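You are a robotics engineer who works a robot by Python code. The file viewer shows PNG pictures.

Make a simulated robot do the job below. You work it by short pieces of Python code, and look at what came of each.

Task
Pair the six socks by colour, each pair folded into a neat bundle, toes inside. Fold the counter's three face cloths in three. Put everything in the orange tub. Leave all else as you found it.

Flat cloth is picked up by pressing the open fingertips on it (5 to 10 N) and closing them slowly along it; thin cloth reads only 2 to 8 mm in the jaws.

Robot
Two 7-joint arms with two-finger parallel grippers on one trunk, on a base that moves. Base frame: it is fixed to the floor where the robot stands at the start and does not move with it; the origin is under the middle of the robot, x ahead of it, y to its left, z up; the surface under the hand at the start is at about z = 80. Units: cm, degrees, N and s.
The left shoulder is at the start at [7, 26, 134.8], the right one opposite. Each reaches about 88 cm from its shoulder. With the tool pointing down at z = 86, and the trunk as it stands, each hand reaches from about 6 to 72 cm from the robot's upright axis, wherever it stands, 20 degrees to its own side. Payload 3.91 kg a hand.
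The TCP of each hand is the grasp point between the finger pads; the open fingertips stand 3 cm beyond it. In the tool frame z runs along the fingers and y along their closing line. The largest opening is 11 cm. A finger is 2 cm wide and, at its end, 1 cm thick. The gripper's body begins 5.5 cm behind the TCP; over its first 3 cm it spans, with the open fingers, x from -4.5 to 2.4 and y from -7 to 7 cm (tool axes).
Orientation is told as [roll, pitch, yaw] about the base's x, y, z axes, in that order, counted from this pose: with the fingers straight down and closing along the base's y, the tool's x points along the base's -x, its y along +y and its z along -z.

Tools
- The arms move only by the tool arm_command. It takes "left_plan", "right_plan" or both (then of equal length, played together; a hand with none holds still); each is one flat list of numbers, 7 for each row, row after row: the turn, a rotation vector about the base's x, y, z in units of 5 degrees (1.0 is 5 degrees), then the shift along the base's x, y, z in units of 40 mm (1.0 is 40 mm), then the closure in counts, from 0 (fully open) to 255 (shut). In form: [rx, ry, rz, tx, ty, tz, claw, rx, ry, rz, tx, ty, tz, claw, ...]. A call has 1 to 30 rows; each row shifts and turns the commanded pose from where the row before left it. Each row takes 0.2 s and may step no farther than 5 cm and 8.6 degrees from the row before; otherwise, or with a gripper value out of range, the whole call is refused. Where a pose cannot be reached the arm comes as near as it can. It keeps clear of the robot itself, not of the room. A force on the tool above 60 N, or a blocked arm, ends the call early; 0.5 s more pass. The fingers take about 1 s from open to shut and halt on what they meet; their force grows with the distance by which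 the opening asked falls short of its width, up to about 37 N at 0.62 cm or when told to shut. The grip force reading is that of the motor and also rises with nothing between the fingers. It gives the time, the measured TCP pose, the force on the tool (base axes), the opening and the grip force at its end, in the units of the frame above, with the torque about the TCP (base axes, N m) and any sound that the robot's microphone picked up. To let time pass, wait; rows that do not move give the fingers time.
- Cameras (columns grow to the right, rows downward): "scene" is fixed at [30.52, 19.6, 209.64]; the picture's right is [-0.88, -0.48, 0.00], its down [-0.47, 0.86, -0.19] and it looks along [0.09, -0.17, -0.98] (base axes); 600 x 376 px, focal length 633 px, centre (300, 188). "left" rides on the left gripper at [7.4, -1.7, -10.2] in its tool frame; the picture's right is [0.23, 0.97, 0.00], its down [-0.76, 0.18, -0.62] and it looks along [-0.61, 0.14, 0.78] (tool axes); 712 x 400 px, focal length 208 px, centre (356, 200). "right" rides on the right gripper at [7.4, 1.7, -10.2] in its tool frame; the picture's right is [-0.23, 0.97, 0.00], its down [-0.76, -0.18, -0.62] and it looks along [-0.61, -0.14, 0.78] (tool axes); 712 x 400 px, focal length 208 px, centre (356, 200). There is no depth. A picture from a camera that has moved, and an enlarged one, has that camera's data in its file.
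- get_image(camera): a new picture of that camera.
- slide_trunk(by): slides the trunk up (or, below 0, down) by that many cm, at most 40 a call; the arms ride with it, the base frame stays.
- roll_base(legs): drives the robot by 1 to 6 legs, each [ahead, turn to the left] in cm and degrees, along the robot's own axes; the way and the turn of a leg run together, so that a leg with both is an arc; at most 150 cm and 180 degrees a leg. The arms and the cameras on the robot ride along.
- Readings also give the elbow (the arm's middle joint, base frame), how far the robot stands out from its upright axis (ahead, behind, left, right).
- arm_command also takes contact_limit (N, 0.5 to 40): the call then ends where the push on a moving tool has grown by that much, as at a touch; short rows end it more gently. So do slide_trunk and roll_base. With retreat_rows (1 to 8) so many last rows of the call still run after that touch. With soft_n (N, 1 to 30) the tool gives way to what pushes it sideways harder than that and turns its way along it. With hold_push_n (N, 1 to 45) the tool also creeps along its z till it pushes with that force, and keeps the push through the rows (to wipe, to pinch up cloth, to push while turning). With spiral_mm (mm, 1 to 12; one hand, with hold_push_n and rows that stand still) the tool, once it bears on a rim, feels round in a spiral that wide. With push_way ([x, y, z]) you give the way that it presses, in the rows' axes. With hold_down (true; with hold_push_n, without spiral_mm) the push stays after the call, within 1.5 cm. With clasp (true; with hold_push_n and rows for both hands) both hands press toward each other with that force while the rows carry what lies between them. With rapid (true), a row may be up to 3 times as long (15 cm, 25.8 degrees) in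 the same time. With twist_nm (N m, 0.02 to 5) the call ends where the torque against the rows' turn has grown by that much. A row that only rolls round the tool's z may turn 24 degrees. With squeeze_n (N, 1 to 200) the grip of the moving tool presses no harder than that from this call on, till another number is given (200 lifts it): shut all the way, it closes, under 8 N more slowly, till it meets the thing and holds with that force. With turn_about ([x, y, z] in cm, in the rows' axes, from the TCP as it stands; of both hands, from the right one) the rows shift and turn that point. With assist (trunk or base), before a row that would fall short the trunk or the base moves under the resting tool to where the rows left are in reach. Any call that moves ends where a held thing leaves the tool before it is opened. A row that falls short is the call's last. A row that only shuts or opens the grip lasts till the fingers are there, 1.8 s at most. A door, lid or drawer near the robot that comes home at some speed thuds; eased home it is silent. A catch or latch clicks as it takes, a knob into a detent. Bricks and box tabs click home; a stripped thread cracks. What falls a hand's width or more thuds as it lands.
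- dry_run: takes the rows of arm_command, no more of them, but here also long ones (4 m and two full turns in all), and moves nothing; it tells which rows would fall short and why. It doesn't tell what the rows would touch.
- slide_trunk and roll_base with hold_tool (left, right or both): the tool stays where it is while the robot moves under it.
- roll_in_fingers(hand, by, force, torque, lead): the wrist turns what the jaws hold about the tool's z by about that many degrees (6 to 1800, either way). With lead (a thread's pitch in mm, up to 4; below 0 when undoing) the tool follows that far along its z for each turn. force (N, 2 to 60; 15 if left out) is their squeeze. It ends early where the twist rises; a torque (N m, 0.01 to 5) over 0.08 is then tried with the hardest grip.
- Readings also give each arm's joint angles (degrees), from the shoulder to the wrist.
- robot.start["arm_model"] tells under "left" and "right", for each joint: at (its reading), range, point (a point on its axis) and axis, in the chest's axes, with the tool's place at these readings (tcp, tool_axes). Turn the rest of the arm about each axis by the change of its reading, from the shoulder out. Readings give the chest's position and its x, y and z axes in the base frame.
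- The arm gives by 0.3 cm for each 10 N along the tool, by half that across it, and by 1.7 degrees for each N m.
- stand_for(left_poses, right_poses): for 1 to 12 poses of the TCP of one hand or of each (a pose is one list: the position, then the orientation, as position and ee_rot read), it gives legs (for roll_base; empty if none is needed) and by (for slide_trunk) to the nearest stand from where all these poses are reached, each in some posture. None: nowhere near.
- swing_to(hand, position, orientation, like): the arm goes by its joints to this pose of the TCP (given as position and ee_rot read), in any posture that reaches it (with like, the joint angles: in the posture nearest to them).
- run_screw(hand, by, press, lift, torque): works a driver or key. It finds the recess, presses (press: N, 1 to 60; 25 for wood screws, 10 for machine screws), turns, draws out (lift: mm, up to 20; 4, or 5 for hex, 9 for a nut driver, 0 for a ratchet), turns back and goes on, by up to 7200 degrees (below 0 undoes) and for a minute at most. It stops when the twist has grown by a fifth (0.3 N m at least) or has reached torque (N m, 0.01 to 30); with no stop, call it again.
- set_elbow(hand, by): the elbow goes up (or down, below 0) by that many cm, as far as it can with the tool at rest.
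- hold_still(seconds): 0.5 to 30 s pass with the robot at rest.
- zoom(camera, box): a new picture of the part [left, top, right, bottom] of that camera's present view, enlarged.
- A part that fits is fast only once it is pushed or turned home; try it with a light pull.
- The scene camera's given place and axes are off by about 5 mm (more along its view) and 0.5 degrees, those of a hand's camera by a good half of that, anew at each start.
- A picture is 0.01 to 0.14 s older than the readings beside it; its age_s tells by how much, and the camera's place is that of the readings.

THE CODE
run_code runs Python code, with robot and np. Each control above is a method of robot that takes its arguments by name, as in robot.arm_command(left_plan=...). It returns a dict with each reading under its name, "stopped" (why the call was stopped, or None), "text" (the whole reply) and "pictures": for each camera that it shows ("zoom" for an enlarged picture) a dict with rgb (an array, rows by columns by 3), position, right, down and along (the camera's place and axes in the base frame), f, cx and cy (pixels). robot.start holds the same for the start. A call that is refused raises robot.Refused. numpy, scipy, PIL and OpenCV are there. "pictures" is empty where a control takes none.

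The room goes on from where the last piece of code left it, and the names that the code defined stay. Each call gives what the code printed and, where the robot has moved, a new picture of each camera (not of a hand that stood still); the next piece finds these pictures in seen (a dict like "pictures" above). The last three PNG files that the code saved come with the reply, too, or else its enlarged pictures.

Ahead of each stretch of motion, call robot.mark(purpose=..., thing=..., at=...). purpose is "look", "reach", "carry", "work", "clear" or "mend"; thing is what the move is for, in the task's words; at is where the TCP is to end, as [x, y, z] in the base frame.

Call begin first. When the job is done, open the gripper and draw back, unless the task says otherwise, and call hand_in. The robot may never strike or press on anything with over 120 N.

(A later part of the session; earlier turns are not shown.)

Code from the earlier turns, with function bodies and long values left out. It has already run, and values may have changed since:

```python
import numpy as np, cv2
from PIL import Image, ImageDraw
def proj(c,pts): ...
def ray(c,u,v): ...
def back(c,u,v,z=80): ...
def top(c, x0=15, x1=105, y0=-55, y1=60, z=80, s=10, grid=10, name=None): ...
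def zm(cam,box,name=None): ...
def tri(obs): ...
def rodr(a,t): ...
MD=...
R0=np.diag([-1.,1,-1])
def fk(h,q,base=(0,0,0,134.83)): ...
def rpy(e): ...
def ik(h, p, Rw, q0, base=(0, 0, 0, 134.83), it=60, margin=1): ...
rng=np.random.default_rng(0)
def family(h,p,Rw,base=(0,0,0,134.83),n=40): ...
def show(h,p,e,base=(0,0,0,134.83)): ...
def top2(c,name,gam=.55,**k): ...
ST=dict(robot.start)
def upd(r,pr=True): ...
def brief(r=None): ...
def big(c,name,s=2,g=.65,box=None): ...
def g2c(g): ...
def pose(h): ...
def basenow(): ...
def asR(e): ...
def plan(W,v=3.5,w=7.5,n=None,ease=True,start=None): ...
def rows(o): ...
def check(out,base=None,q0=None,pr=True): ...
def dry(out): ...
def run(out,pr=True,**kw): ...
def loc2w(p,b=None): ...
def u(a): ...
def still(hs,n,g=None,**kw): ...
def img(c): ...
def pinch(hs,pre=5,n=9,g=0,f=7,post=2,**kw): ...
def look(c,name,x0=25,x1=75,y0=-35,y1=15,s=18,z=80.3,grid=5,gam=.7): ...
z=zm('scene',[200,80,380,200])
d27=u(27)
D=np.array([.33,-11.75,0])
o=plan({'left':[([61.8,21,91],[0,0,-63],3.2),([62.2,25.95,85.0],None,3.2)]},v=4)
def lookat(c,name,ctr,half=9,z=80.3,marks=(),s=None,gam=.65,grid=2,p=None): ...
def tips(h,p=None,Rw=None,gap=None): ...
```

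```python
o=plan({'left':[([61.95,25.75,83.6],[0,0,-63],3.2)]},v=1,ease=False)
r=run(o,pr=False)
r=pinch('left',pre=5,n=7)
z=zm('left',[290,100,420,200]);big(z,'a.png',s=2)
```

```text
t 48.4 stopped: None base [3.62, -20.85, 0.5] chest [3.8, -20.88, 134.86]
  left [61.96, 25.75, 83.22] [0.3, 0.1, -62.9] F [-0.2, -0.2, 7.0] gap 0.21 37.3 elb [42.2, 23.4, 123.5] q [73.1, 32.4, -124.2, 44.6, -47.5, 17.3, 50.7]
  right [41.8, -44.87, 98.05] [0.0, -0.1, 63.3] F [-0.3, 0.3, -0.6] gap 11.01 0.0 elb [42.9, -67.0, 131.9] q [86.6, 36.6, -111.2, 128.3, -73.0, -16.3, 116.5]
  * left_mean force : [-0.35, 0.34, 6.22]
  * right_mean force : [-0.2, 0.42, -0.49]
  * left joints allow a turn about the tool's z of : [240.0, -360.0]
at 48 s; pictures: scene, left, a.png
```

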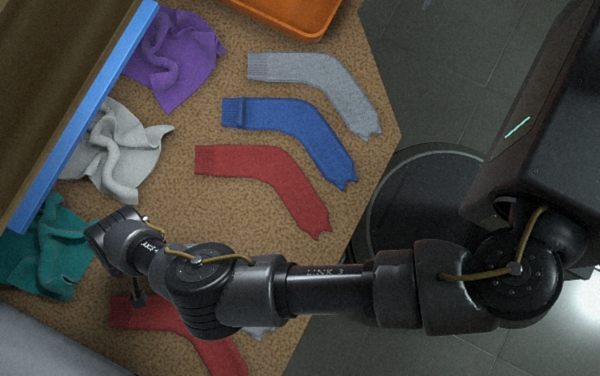

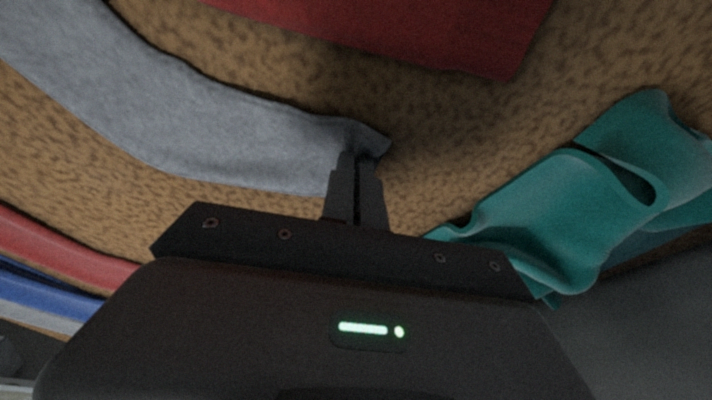

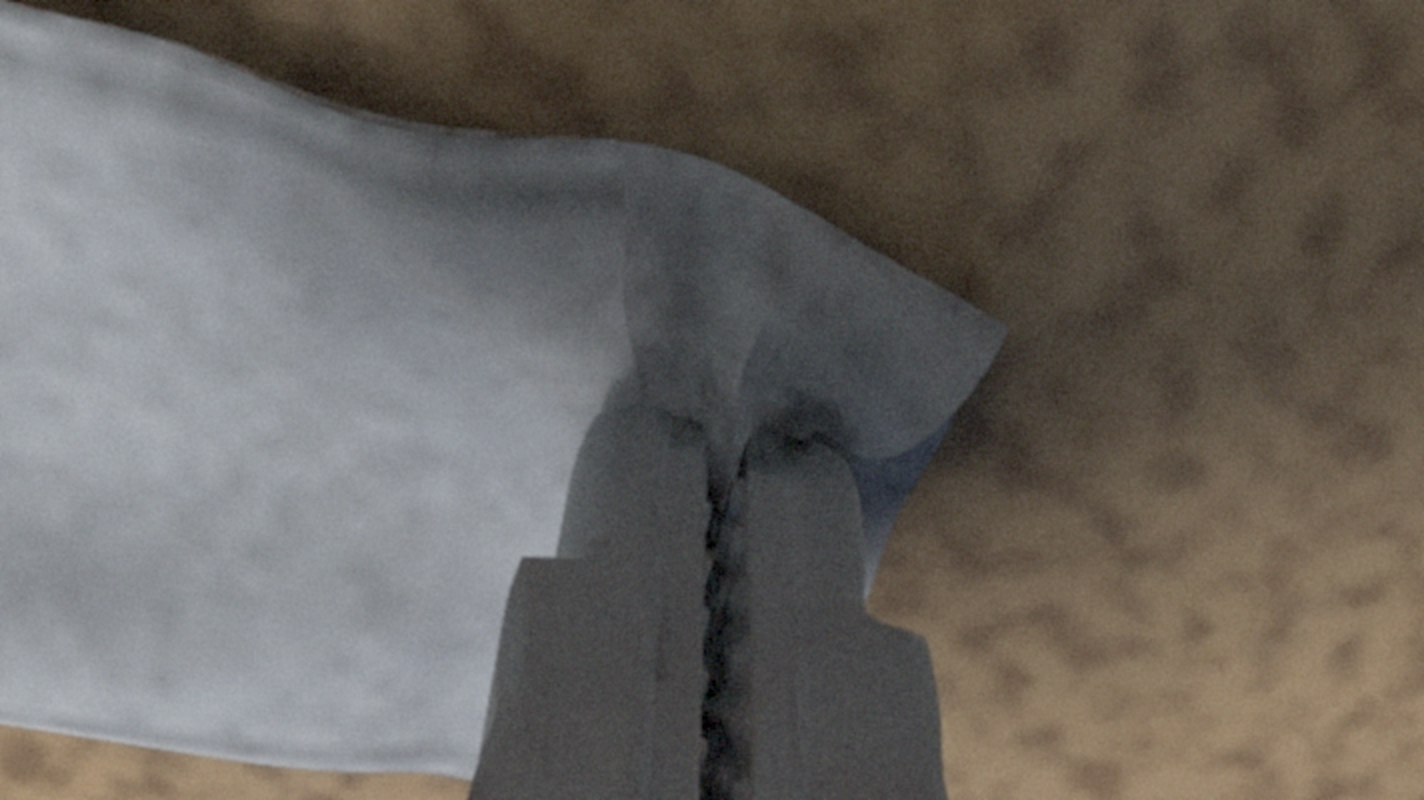

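```python
robot.mark(purpose='carry',thing='grey sock onto its partner',at=[62.3,-21.4,84])
o=plan({'left':[([54,21.5,94],[0,0,-63]),([46,15,106],),([42,4,114.5],),([37,-16,115],[0,0,-58]),([35.5,-24.5,114],[0,0,-52])]},v=3.2)
check(o);dry(o)
r=run(o)
r=upd(robot.hold_still(seconds=.6),False)
z=zm('left',[270,0,450,180]);big(z,'a.png',s=2);ZL=z
```

```text
left rows 25 maxerr 0.01 elbow max [ 46.  35. 148.] min [ 34.  -4. 123.] wrist max [ 61.  24. 142.] end q [110. -10. -97. 121. -71.  12. 169.]
dry: every row is in reach
t 53.9 stopped: None base [3.61, -20.85, 0.5] chest [3.91, -20.79, 134.92]
  left [35.51, -24.47, 113.76] [0.0, -0.1, -51.9] F [0.0, 0.4, 0.1] gap 0.21 37.1 elb [44.8, -4.3, 148.9] q [113.1, -10.0, -99.8, 121.9, -66.3, 12.0, 170.5]
  right [41.88, -44.8, 98.03] [0.0, 0.0, 63.3] F [-0.1, 0.5, -0.5] gap 11.01 0.0 elb [42.9, -67.0, 131.9] q [86.6, 36.6, -111.3, 128.2, -73.0, -16.4, 116.4]
  * left joints allow a turn about the tool's z of : [340.0, 0.0]
at 55 s; pictures: scene, left, a.png
```

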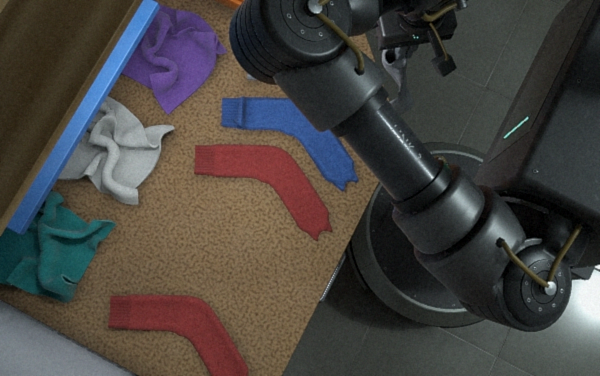

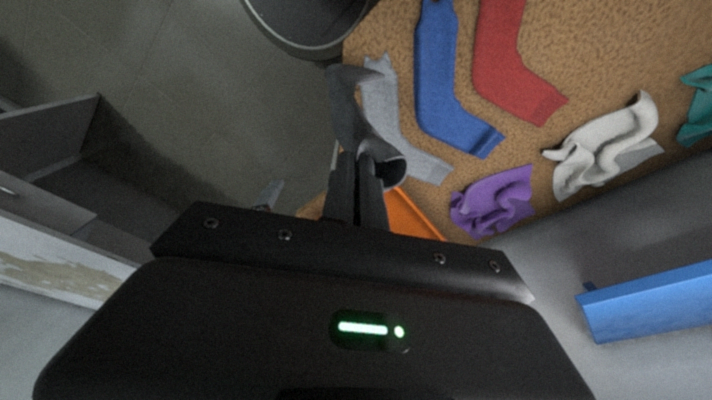

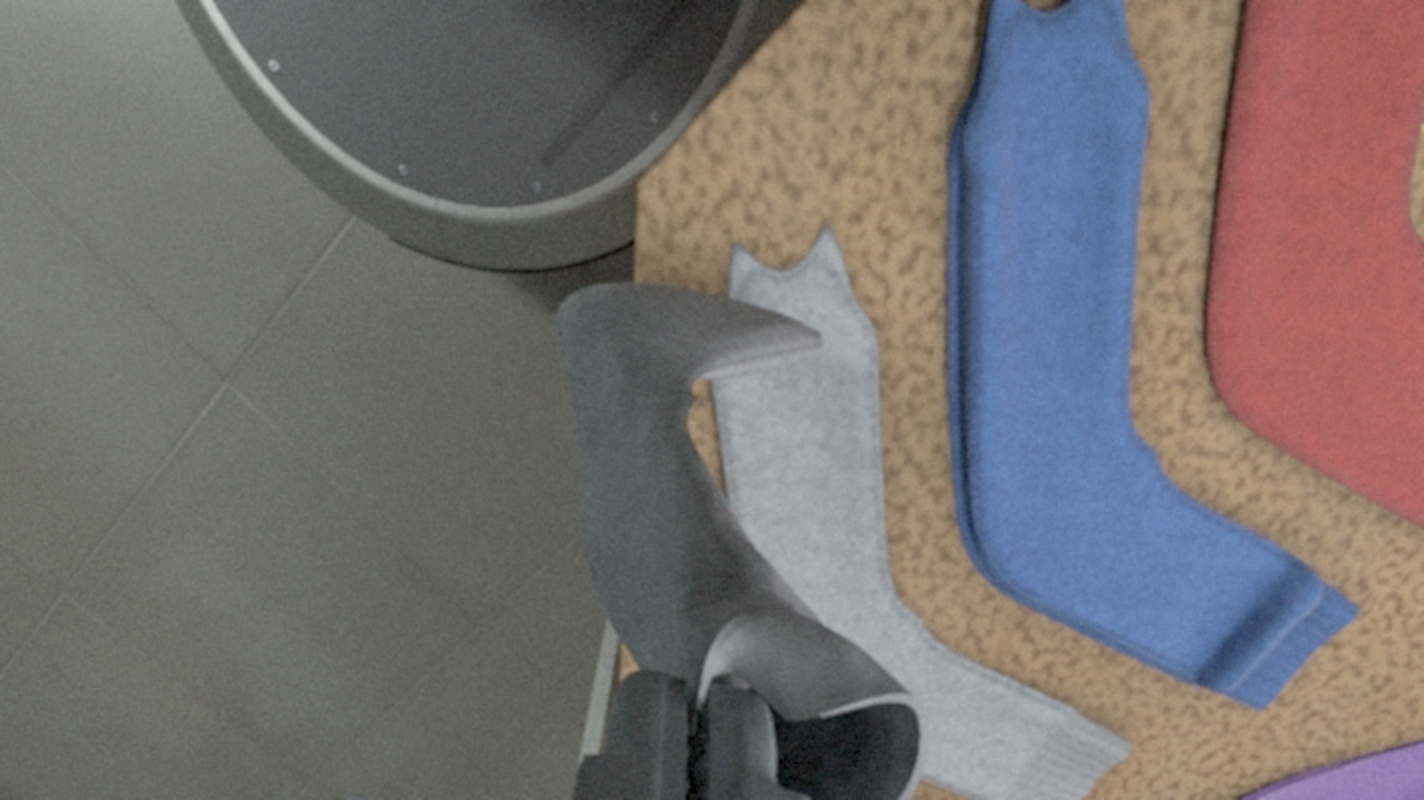

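```python
for nm,(a,b) in dict(toe=(822,340),toeup=(735,297),inner=(692,385),heel=(565,305)).items():
    print(nm,[back(ZL,a/2,b/2,z).round(1) for z in (82,85,88,92,96,100)])
print('lower toe',back(ZL,828/2,228/2),back(ZL,735/2,243/2),'cuff',back(ZL,1130/2,748/2))
z=zm('scene',[350,20,450,120]);big(z,'a.png',s=2);ZS=z
big(img('right'),'c.png')
```

```text
toe [array([ 37.3, -19.5,  82. ]), array([ 36.7, -19.5,  85. ]), array([ 36.2, -19.5,  88. ]), array([ 35.4, -19.5,  92. ]), array([ 34.7, -19.6,  96. ]), array([ 34. , -19.6, 100. ])]
toeup [array([ 34. , -21.3,  82. ]), array([ 33.7, -21.2,  85. ]), array([ 33.4, -21.1,  88. ]), array([ 32.9, -20.9,  92. ]), array([ 32.5, -20.8,  96. ]), array([ 32.1, -20.6, 100. ])]
inner [array([ 35.3, -24.5,  82. ]), array([ 34.9, -24.1,  85. ]), array([ 34.5, -23.8,  88. ]), array([ 33.9, -23.3,  92. ]), array([ 33.4, -22.9,  96. ]), array([ 32.8, -22.4, 100. ])]
heel [array([ 30.1, -26.6,  82. ]), array([ 30. , -26.1,  85. ]), array([ 30. , -25.6,  88. ]), array([ 29.9, -24.9,  92. ]), array([ 29.9, -24.3,  96. ]), array([ 29.8, -23.6, 100. ])]
lower toe [ 34.66247898 -17.15726943  80.        ] [ 32.77926684 -20.26202036  80.        ] cuff [ 64.28390635 -17.15690672  80.        ]
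at 55 s; pictures: a.png, c.png
```

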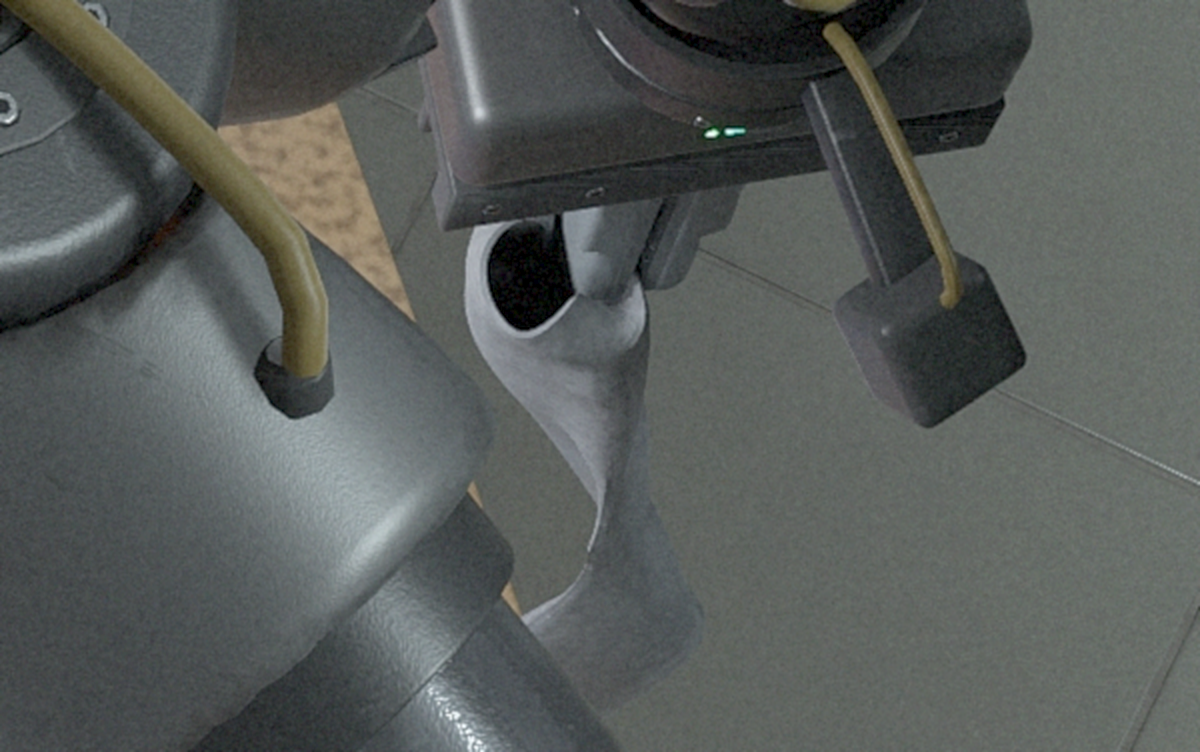

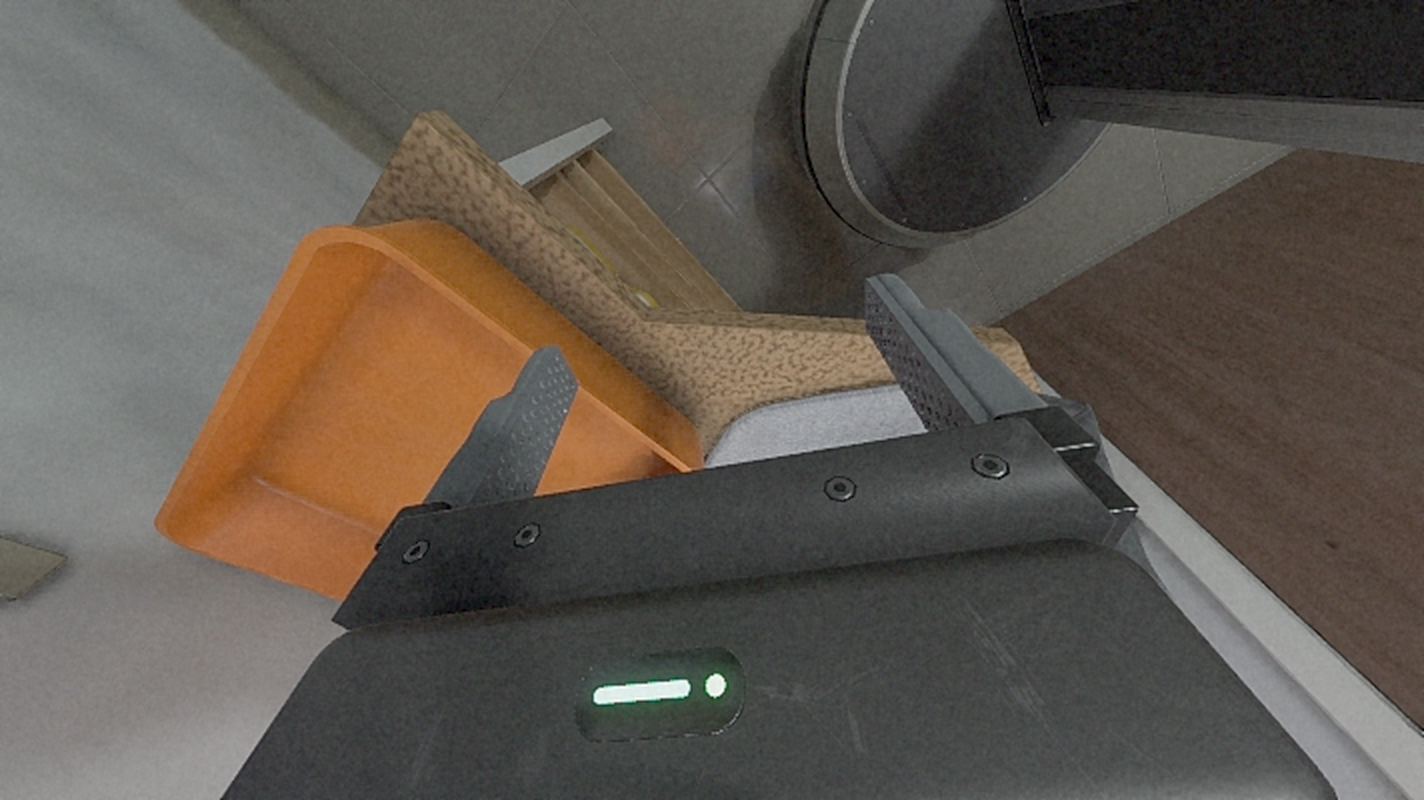

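```python
o=plan({'left':[([33.3,-23.0,113.0],[0,0,-59]),([35.2,-25.0,110.7],[0,0,-56]),([41.8,-27.5,105.8],[0,0,-50])]},v=1.5)
check(o);dry(o)
r=run(o)
p=look('left','a.png',y0=-45,y1=5);z=zm('left',[250,0,500,200]);big(z,'b.png',s=2)
```

```text
left rows 12 maxerr 0.01 elbow max [ 46.  -4. 149.] min [ 45.  -6. 142.] wrist max [ 41. -22. 140.] end q [ 104.  -14. -111.  103.  -64.    8.  156.]
dry: every row is in reach
t 58.2 stopped: None base [3.61, -20.85, 0.5] chest [3.87, -20.82, 134.77]
  left [41.84, -27.49, 105.83] [0.1, 0.2, -50.2] F [0.1, 0.6, 0.1] gap 0.21 37.0 elb [46.2, -6.5, 142.3] q [103.8, -13.6, -110.7, 103.4, -63.8, 7.8, 156.1]
  right [41.86, -44.82, 98.04] [0.0, 0.0, 63.3] F [-0.3, 0.3, -0.4] gap 11.01 0.0 elb [42.9, -67.0, 131.8] q [86.8, 36.6, -111.2, 128.4, -73.1, -16.2, 116.6]
  * left joints allow a turn about the tool's z of : [180.0, -20.0]
at 59 s; pictures: scene, left, a.png, b.png
```

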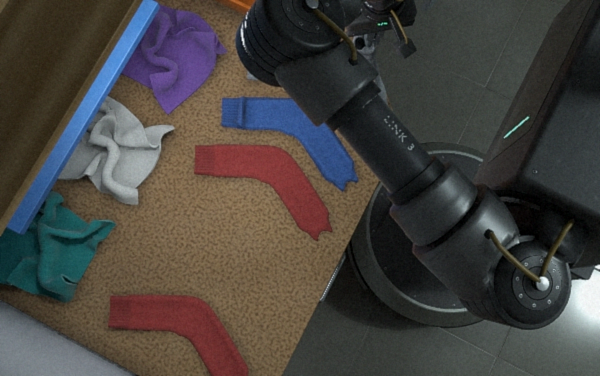

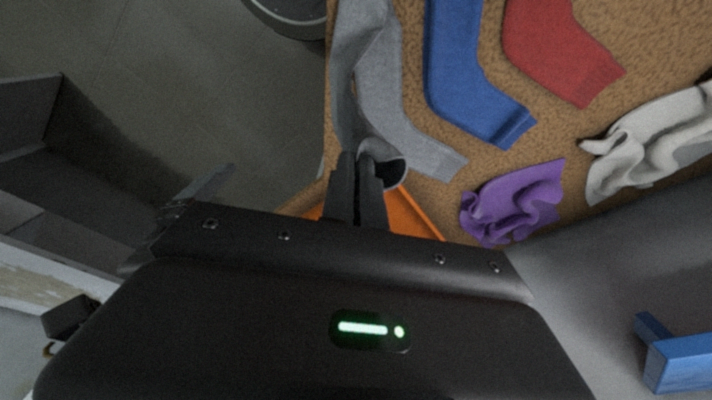

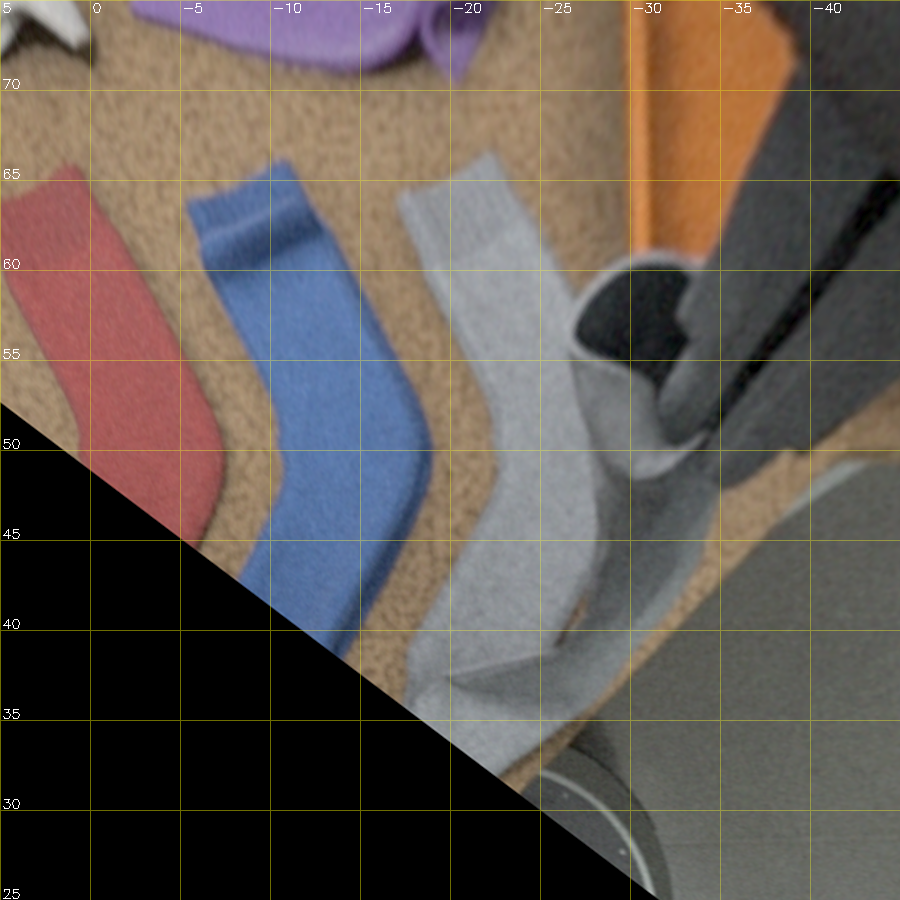

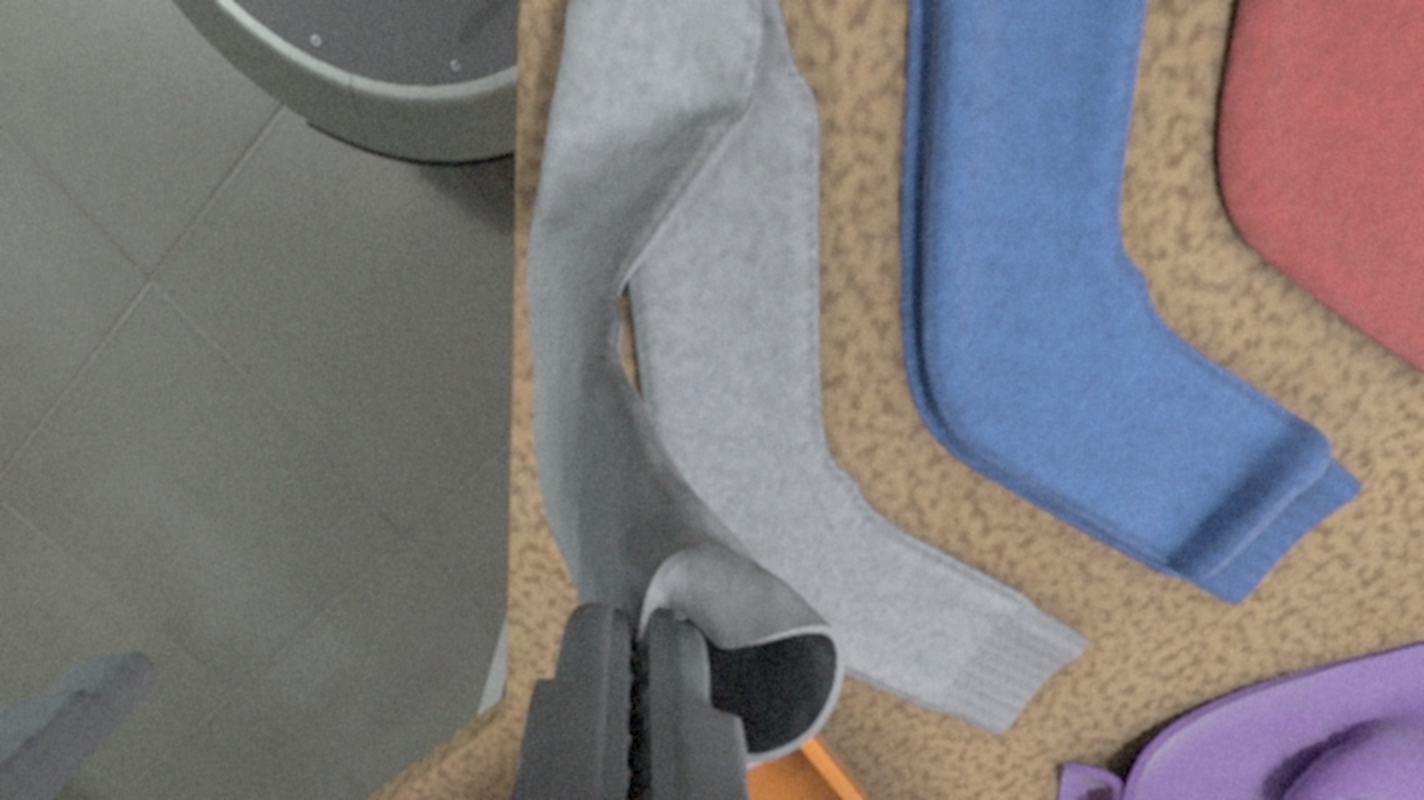

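```python
o=plan({'left':[([48.5,-26.5,101.3],[0,0,-54]),([56.5,-24.2,92.5],[0,0,-61]),([62.2,-21.45,85.4],[0,0,-63])]},v=2)
check(o)
r=run(o)
p=look('left','a.png',y0=-45,y1=5);p=look('scene','b.png',y0=-45,y1=5);z=zm('left',[230,60,470,230]);big(z,'c.png',s=2)
```

```text
left rows 17 maxerr 0.01 elbow max [ 47.  -6. 142.] min [ 44.  -9. 124.] wrist max [ 59. -22. 133.] end q [  76.  -21. -146.   35.  -45.   29.  102.]
t 62.7 stopped: None base [3.61, -20.85, 0.5] chest [3.89, -20.84, 134.87]
  left [62.19, -21.49, 85.37] [-0.4, -0.1, -62.7] F [-0.3, -0.2, 0.1] gap 0.21 36.7 elb [43.0, -10.3, 121.9] q [71.5, -20.8, -132.4, 24.4, -57.2, 23.0, 85.8]
  right [41.87, -44.83, 98.03] [0.0, 0.0, 63.3] F [-0.2, 0.2, -0.3] gap 11.01 0.1 elb [42.9, -67.0, 131.9] q [86.6, 36.6, -111.2, 128.3, -73.0, -16.3, 116.5]
  * left joints allow a turn about the tool's z of : [270.0, -20.0]
at 63 s; pictures: scene, left, a.png, b.png, c.png
```

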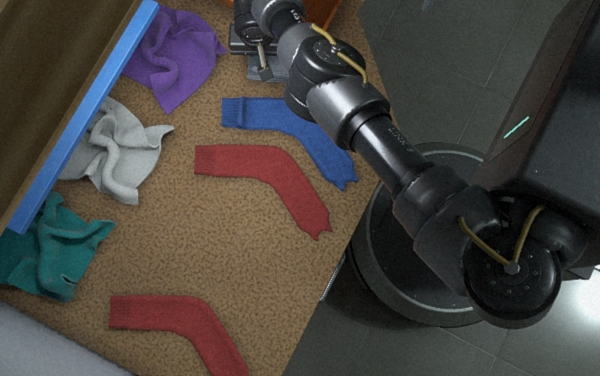

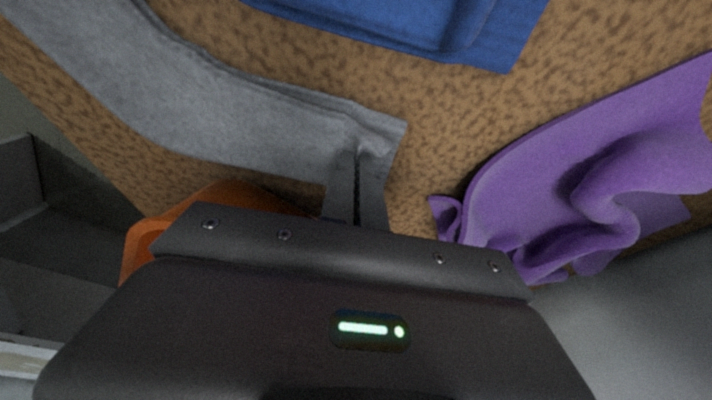

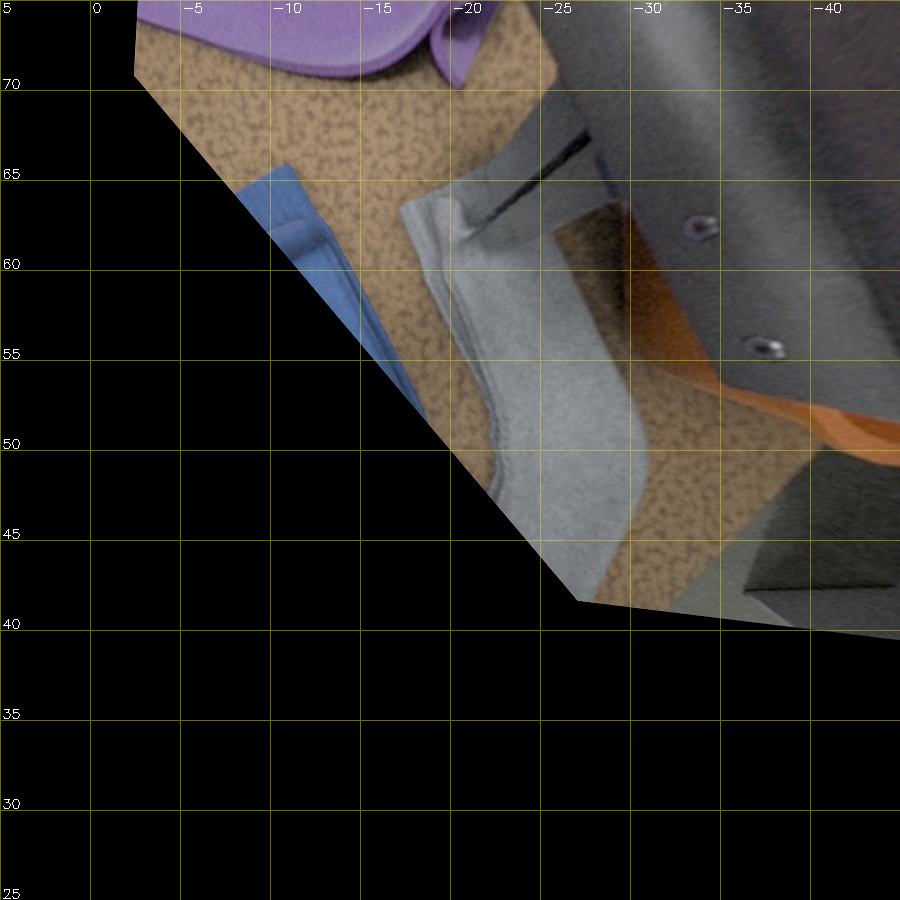

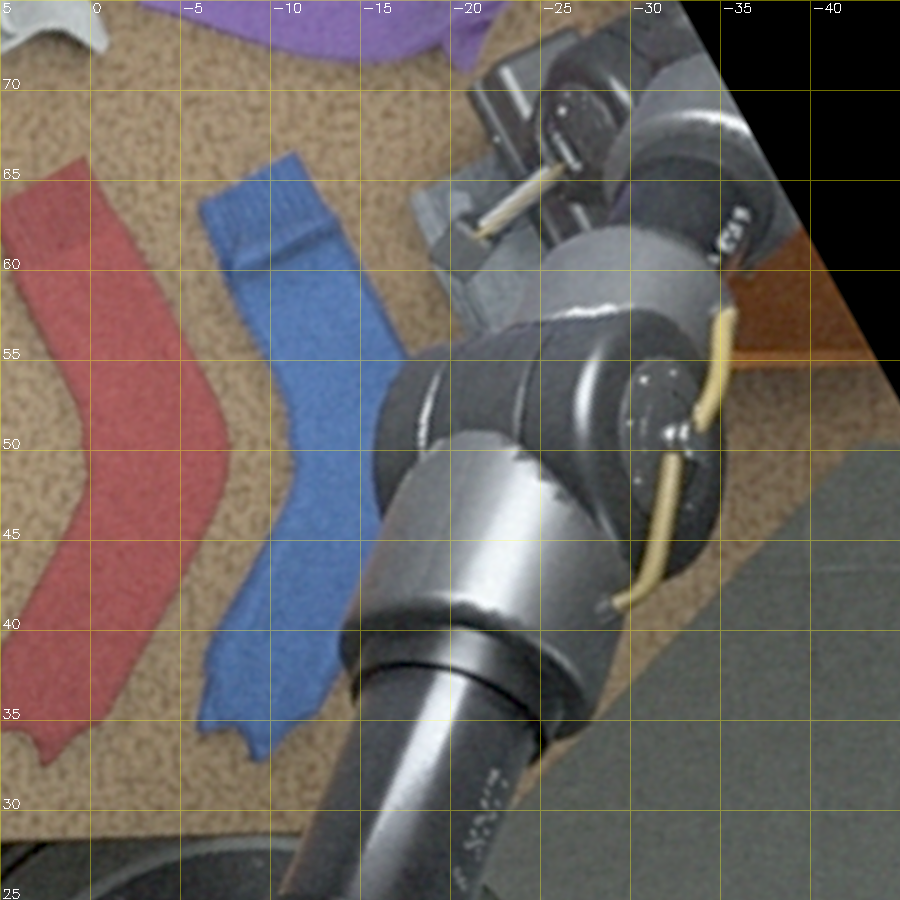

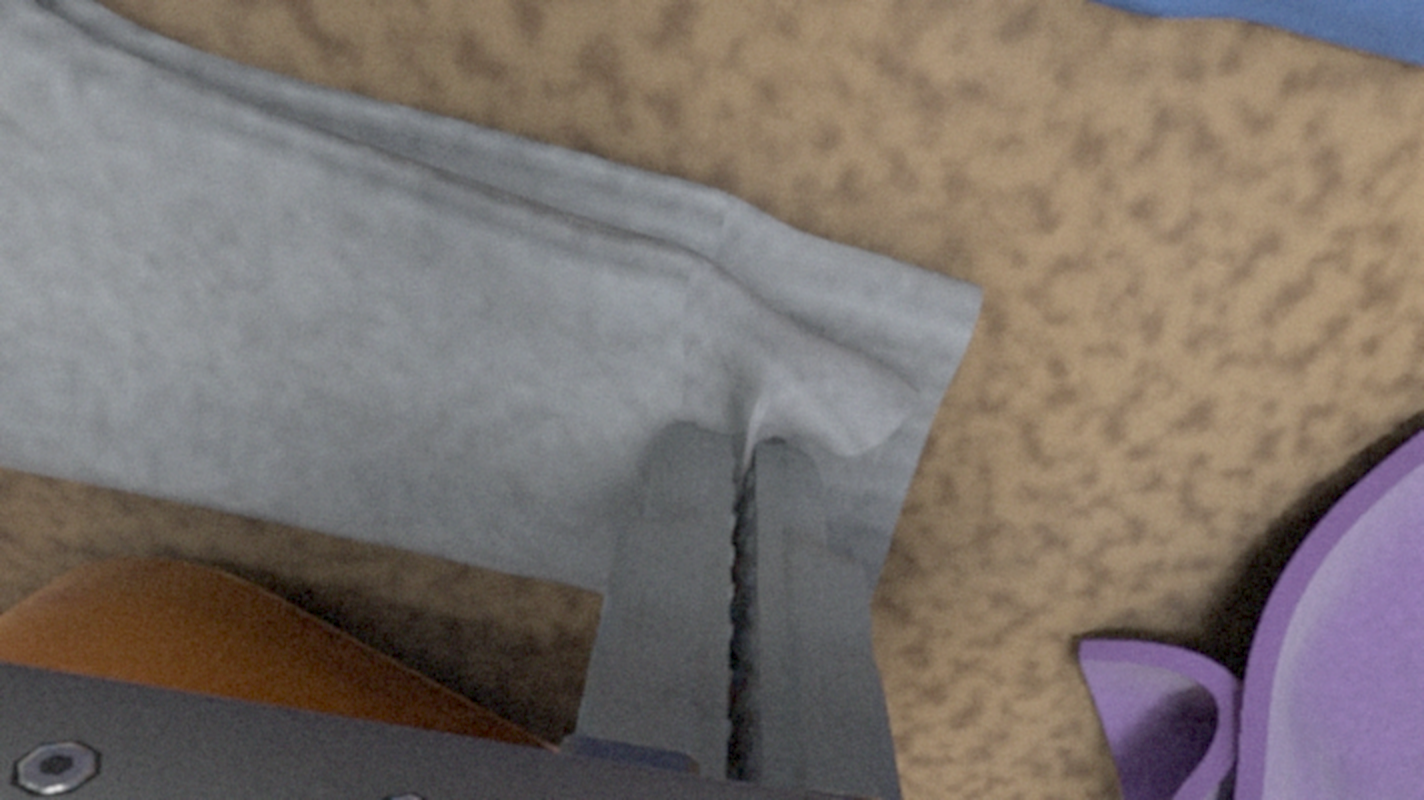

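```python
def Rax(a,t): return rodr(np.array(a,float)/np.linalg.norm(a),np.radians(t))
def T(tip,Rw): return np.array(tip,float)+asR(Rw)@np.array([0,0,3.])
robot.mark(purpose='clear',thing='grey sock',at=[61,-17,91])
o=plan({'left':[([62.8,-20.9,84.8],[0,0,-63],0.2),([62.9,-20.85,84.6],None,1.0),([63.4,-20.6,84.8],None,3.2)]},v=.6,ease=False)
r=run(o,pr=False)
o=plan({'left':[([63.0,-20.0,88],None,3.2),([61,-13,92],None,3.2)]},v=3)
r=run(o)
z=zm('left',[200,20,520,240]);big(z,'b.png',s=2)
Rr=Rax(d27,10)@rpy([0,0,-63])
o=plan({'left':[([60,28,91],Rr,3.2),(T([61.6,37.3,82],Rr),),(T([61.6,37.3,80.1],Rr),)]},v=4)
check(o);dry(o)
o=plan({'left':[([42,6,114.5],[0,0,-63]),([33,0.5,113],[0,0,-55]),([35,-1.5,110.7],[0,0,-52]),([41,-4,105.8],[0,0,-50])]},v=4)
check(o);dry(o)
```

```text
t 65.8 stopped: None base [3.61, -20.85, 0.5] chest [3.9, -20.83, 134.94]
  left [60.96, -13.01, 92.03] [0.1, 0.0, -63.1] F [-0.1, 0.4, -0.2] gap 3.18 0.1 elb [48.4, 3.8, 129.6] q [84.1, 1.9, -118.5, 66.1, -61.2, 5.5, 94.0]
  right [41.87, -44.84, 98.03] [0.1, 0.0, 63.3] F [-0.3, 0.4, -0.4] gap 11.01 0.0 elb [42.9, -67.0, 131.9] q [86.5, 36.6, -111.3, 128.2, -72.9, -16.4, 116.4]
  * left joints allow a turn about the tool's z of : [280.0, -90.0]
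left rows 15 maxerr 1.4 elbow max [ 48.  25. 132.] min [ 41.   4. 117.] wrist max [ 62.  28. 119.] end q [  64.   22. -146.    8.  -43.   44.   47.]
dry: left hand would fall short: row 14, 15 (row 14: joint 3 at its end (1 is at the shoulder); short by 0.9 cm and 0.0 degrees; another posture of the arm reaches the last pose; with assist the robot looks for a place from which the rows are in reach)
left rows 20 maxerr 4.02 elbow max [ 48.  29. 159.] min [ 36.   4. 130.] wrist max [ 60.   6. 141.] end q [ 121.    6. -146.  134.  -32.   -5.  148.]
dry: left hand would fall short: row 14, 15 (row 14: joint 3, 4 at its end (1 is at the shoulder); short by 3.8 cm and 2.0 degrees; another posture of the arm reaches the last pose; with assist the robot looks for a place from which the rows are in reach)
at 66 s; pictures: scene, left, b.png
```

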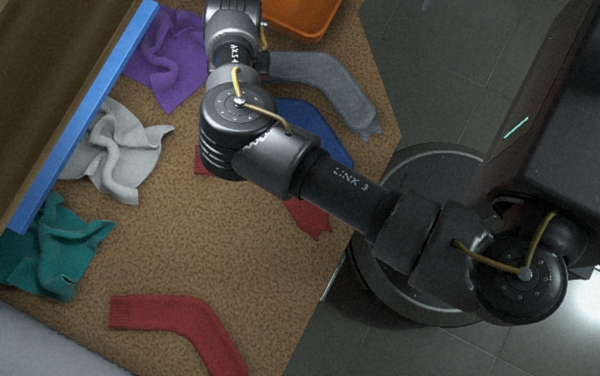

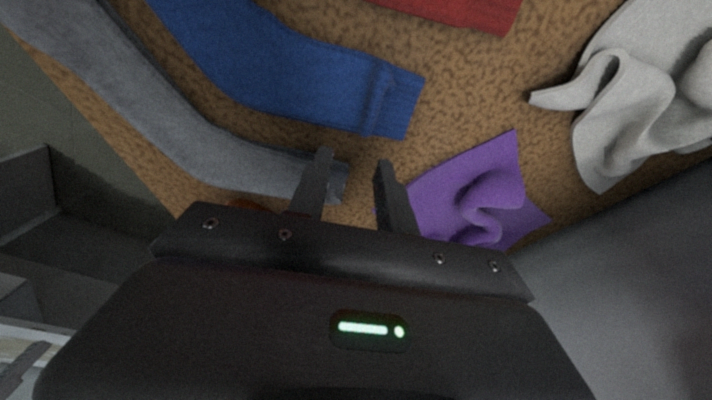

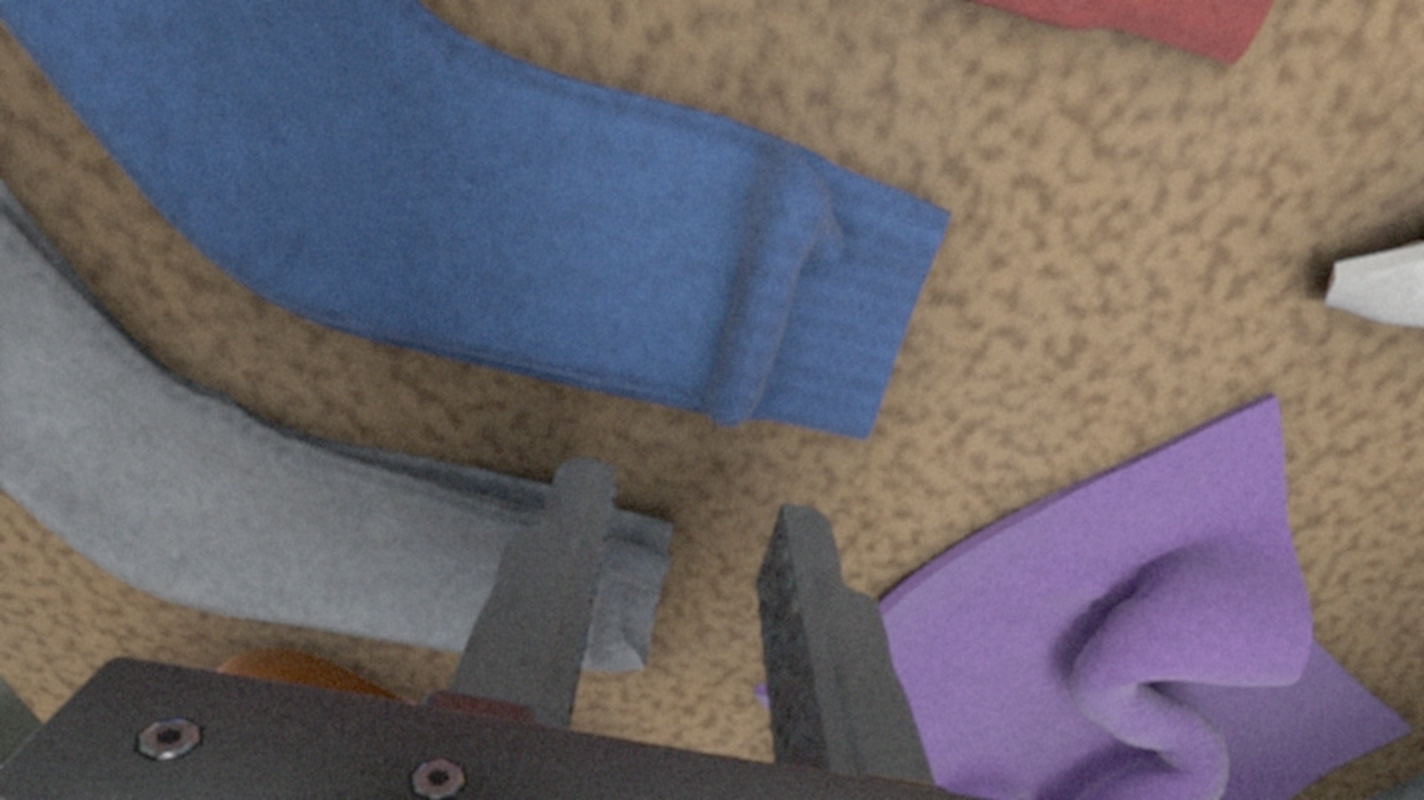

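```python
def lean(dirdeg,t,yaw): return Rax(u(dirdeg+90),t)@rpy([0,0,yaw])   # top of the hand leans toward dirdeg by t
def feas(h,p,Rw,b,n=6):
    best=(99,None,None)
    for k in range(n):
        q0=np.array([80,20,-110,85,-62,0,60 if k%2 else 130])+(rng.normal(size=7)*[15,15,15,15,10,20,40] if k>1 else 0)
        q0=np.clip(q0,MD[h]['rng'][:,0]+4,MD[h]['rng'][:,1]-4)
        q,e,pts=ik(h,p,Rw,q0,b,margin=3,it=40)
        if e<best[0]: best=(e,q,pts)
        if e<.1:break
    return best
PO=[('left','redcuff',[61.6,37.3,80.1],Rr),('left','lift',[46,15,103],rpy([0,0,-63])),('left','drape',[33,.5,110],rpy([0,0,-50])),('left','drape end',[62.4,2.6,81.5],rpy([0,0,-63]))]
for nm,dy in(('red',11.75),('blue',0),('grey',-11.75)):
    for h in('left','right'):
        PO+=[(h,nm+' toe0',[36.5,-8.6+dy,80],lean(153,35,-27)),(h,nm+' toe1',[52,-13+dy,83],lean(0,15,0)),(h,nm+' cuff0',[63.5,-9+dy,80],lean(27,0,27)),(h,nm+' cuff1',[46,-13+dy,84],lean(180,45,0))]
    PO+=[('right',nm+' bundle',[50,-13.5+dy,80],lean(180,15,0))]
PO+=[('right','tub',[82,-35,81],lean(180,25,0)),('right','tub',[82,-53,81],lean(180,25,0))]
STN=[(0,127),(10,127),(10,120),(16,120),(5,122)]
print(' '*20,STN)
for h,nm,tp,Rw in PO:
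    out=[]
    for hd,zc in STN:
        e,q,pts=feas(h,T(tp,Rw),Rw,(3.9,-20.8,hd,zc));out.append('%4.1f(y%3.0f)'%(e,pts[3][1]))
    print('%-5s %-12s'%(h,nm),'  '.join(out))
```

```text
[(0, 127), (10, 127), (10, 120), (16, 120), (5, 122)]
left  redcuff       0.0(y 24)   2.0(y 23)   1.0(y 19)   2.8(y 18)   0.0(y 23)
left  lift          0.0(y 35)   0.0(y 33)   0.0(y 32)   0.0(y 31)   0.0(y 34)
left  drape         4.8(y 14)   1.3(y 11)   0.0(y 21)   0.0(y 25)   2.0(y 13)
left  drape end     0.0(y 16)   0.0(y 12)   0.0(y 14)   0.0(y 11)   0.0(y 15)
left  red toe0      0.0(y 37)   0.0(y 37)   0.3(y 36)   0.0(y 37)   0.1(y 38)
left  red toe1      0.0(y 16)   0.0(y 13)   0.0(y 15)   0.0(y 12)   0.0(y 16)
left  red cuff0     0.0(y 16)   0.0(y 11)   0.0(y 13)   0.0(y  8)   0.0(y 15)
left  red cuff1     0.0(y 28)   0.0(y 25)   3.1(y 20)   2.5(y 26)   0.0(y 29)
right red toe0      6.5(y-31)   3.5(y-26)   5.0(y-26)   5.3(y-23)   5.4(y-29)
right red toe1      7.0(y-31)   2.2(y-24)   1.5(y-24)   0.0(y-22)   3.9(y-27)
right red cuff0    10.3(y-32)   6.9(y-24)   6.7(y-24)   2.8(y-20)   8.3(y-29)
right red cuff1     0.0(y-31)   0.0(y-28)   0.8(y-31)   2.1(y-31)   0.0(y-29)
right red bundle    4.1(y-31)   0.7(y-25)   4.0(y-24)   5.8(y-26)   2.1(y-28)
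left  blue toe0     0.0(y 18)   0.0(y 25)   0.9(y 10)   0.2(y  9)   0.0(y 21)
left  blue toe1     0.0(y  6)   0.0(y  2)   0.0(y  4)   0.0(y  1)   0.0(y  6)
left  blue cuff0    0.0(y  6)   0.0(y -2)   0.0(y  3)   0.8(y  1)   0.0(y  5)
left  blue cuff1    0.0(y 14)   0.0(y 11)   0.0(y  5)   4.8(y 17)   0.0(y 10)
right blue toe0     1.9(y-35)   3.6(y-36)   7.3(y-38)   8.2(y-38)   5.5(y-37)
right blue toe1     0.5(y-31)   0.0(y-34)   0.6(y-34)   2.0(y-35)   0.0(y-33)
right blue cuff0    3.7(y-32)   0.2(y-25)   0.0(y-26)   0.0(y-29)   3.0(y-28)
right blue cuff1    0.0(y-39)   0.0(y-42)   2.2(y-44)   3.2(y-43)   0.5(y-43)
right blue bundle   1.3(y-38)   0.3(y-30)   6.4(y-41)   7.6(y-43)   4.6(y-40)
left  grey toe0     2.0(y  8)   0.0(y 10)   3.2(y 10)   2.1(y  9)   3.3(y  9)
left  grey toe1     0.0(y -7)   2.9(y -4)   2.2(y -4)   4.9(y  0)   0.3(y -7)
left  grey cuff0    0.0(y -8)   4.7(y -2)   2.5(y -4)   5.3(y  0)   0.6(y -7)
left  grey cuff1    0.0(y  0)   0.0(y  0)   0.0(y -1)   5.4(y  4)   0.0(y  1)
right grey toe0     3.1(y-48)   4.4(y-49)   5.4(y-24)   7.6(y-34)   5.9(y-28)
right grey toe1     0.0(y-44)   0.0(y-46)   1.0(y-47)   0.0(y-41)   0.0(y-46)
right grey cuff0    0.0(y-34)   0.0(y-39)   0.0(y-40)   0.0(y-41)   0.0(y-39)
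right grey cuff1    0.0(y-51)   0.0(y-52)   0.9(y-39)   0.9(y-38)   0.1(y-54)
right grey bundle   1.8(y-51)   3.4(y-53)   6.0(y-55)   6.8(y-56)   4.5(y-53)
right tub           0.0(y-41)   0.0(y-47)   0.0(y-49)   0.0(y-51)   0.0(y-46)
right tub           0.0(y-51)   0.0(y-59)   0.0(y-62)   0.0(y-63)   0.0(y-59)
at 66 s; pictures: none, as the robot has not moved
```

```python
robot.mark(purpose='reach',thing='red sock',at=[61.8,36.8,83.3])
o=plan({'left':[([60.5,24,93],Rr,3.2),(T([61.6,37.3,90.2],Rr),)]},v=4)
check(o);r=run(o)
if not r['stopped']:
    r=upd(robot.slide_trunk(by=-8))
p=lookat('left','a.png',(62,37),marks=tips('left'))
p=look('scene','b.png')
```

```text
left rows 14 maxerr 0.01 elbow max [ 48.  25. 133.] min [ 43.   4. 130.] wrist max [ 63.  29. 119.] end q [  85.   33. -142.   40.  -54.   29.   45.]
t 69.1 stopped: None base [3.61, -20.85, 0.5] chest [3.88, -20.81, 134.88]
  left [61.8, 36.86, 93.11] [-0.2, 10.0, -63.0] F [0.1, -0.1, -0.1] gap 3.18 0.0 elb [42.8, 24.4, 127.7] q [80.7, 34.0, -127.0, 31.6, -64.1, 21.6, 33.2]
  right [41.87, -44.82, 98.04] [0.0, 0.0, 63.3] F [0.1, 0.1, -0.5] gap 11.01 0.2 elb [42.9, -67.0, 131.9] q [86.6, 36.6, -111.2, 128.3, -73.0, -16.3, 116.5]
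  * left joints allow a turn about the tool's z of : [220.0, -150.0]
t 70.7 stopped: None base [3.62, -20.85, 0.5] chest [3.84, -20.81, 126.87]
  left [61.84, 36.91, 85.21] [-0.1, 10.0, -63.0] F [0.3, 0.2, 0.1] gap 3.18 0.2 elb [42.8, 24.4, 119.9] q [80.9, 34.0, -127.7, 32.0, -63.7, 22.0, 33.7]
  right [41.83, -44.82, 90.1] [0.0, 0.0, 63.3] F [-0.2, 0.1, -0.5] gap 11.01 0.0 elb [42.9, -67.0, 123.9] q [86.6, 36.6, -111.1, 128.4, -73.1, -16.3, 116.6]
at 71 s; pictures: scene, right, left, a.png, b.png
```

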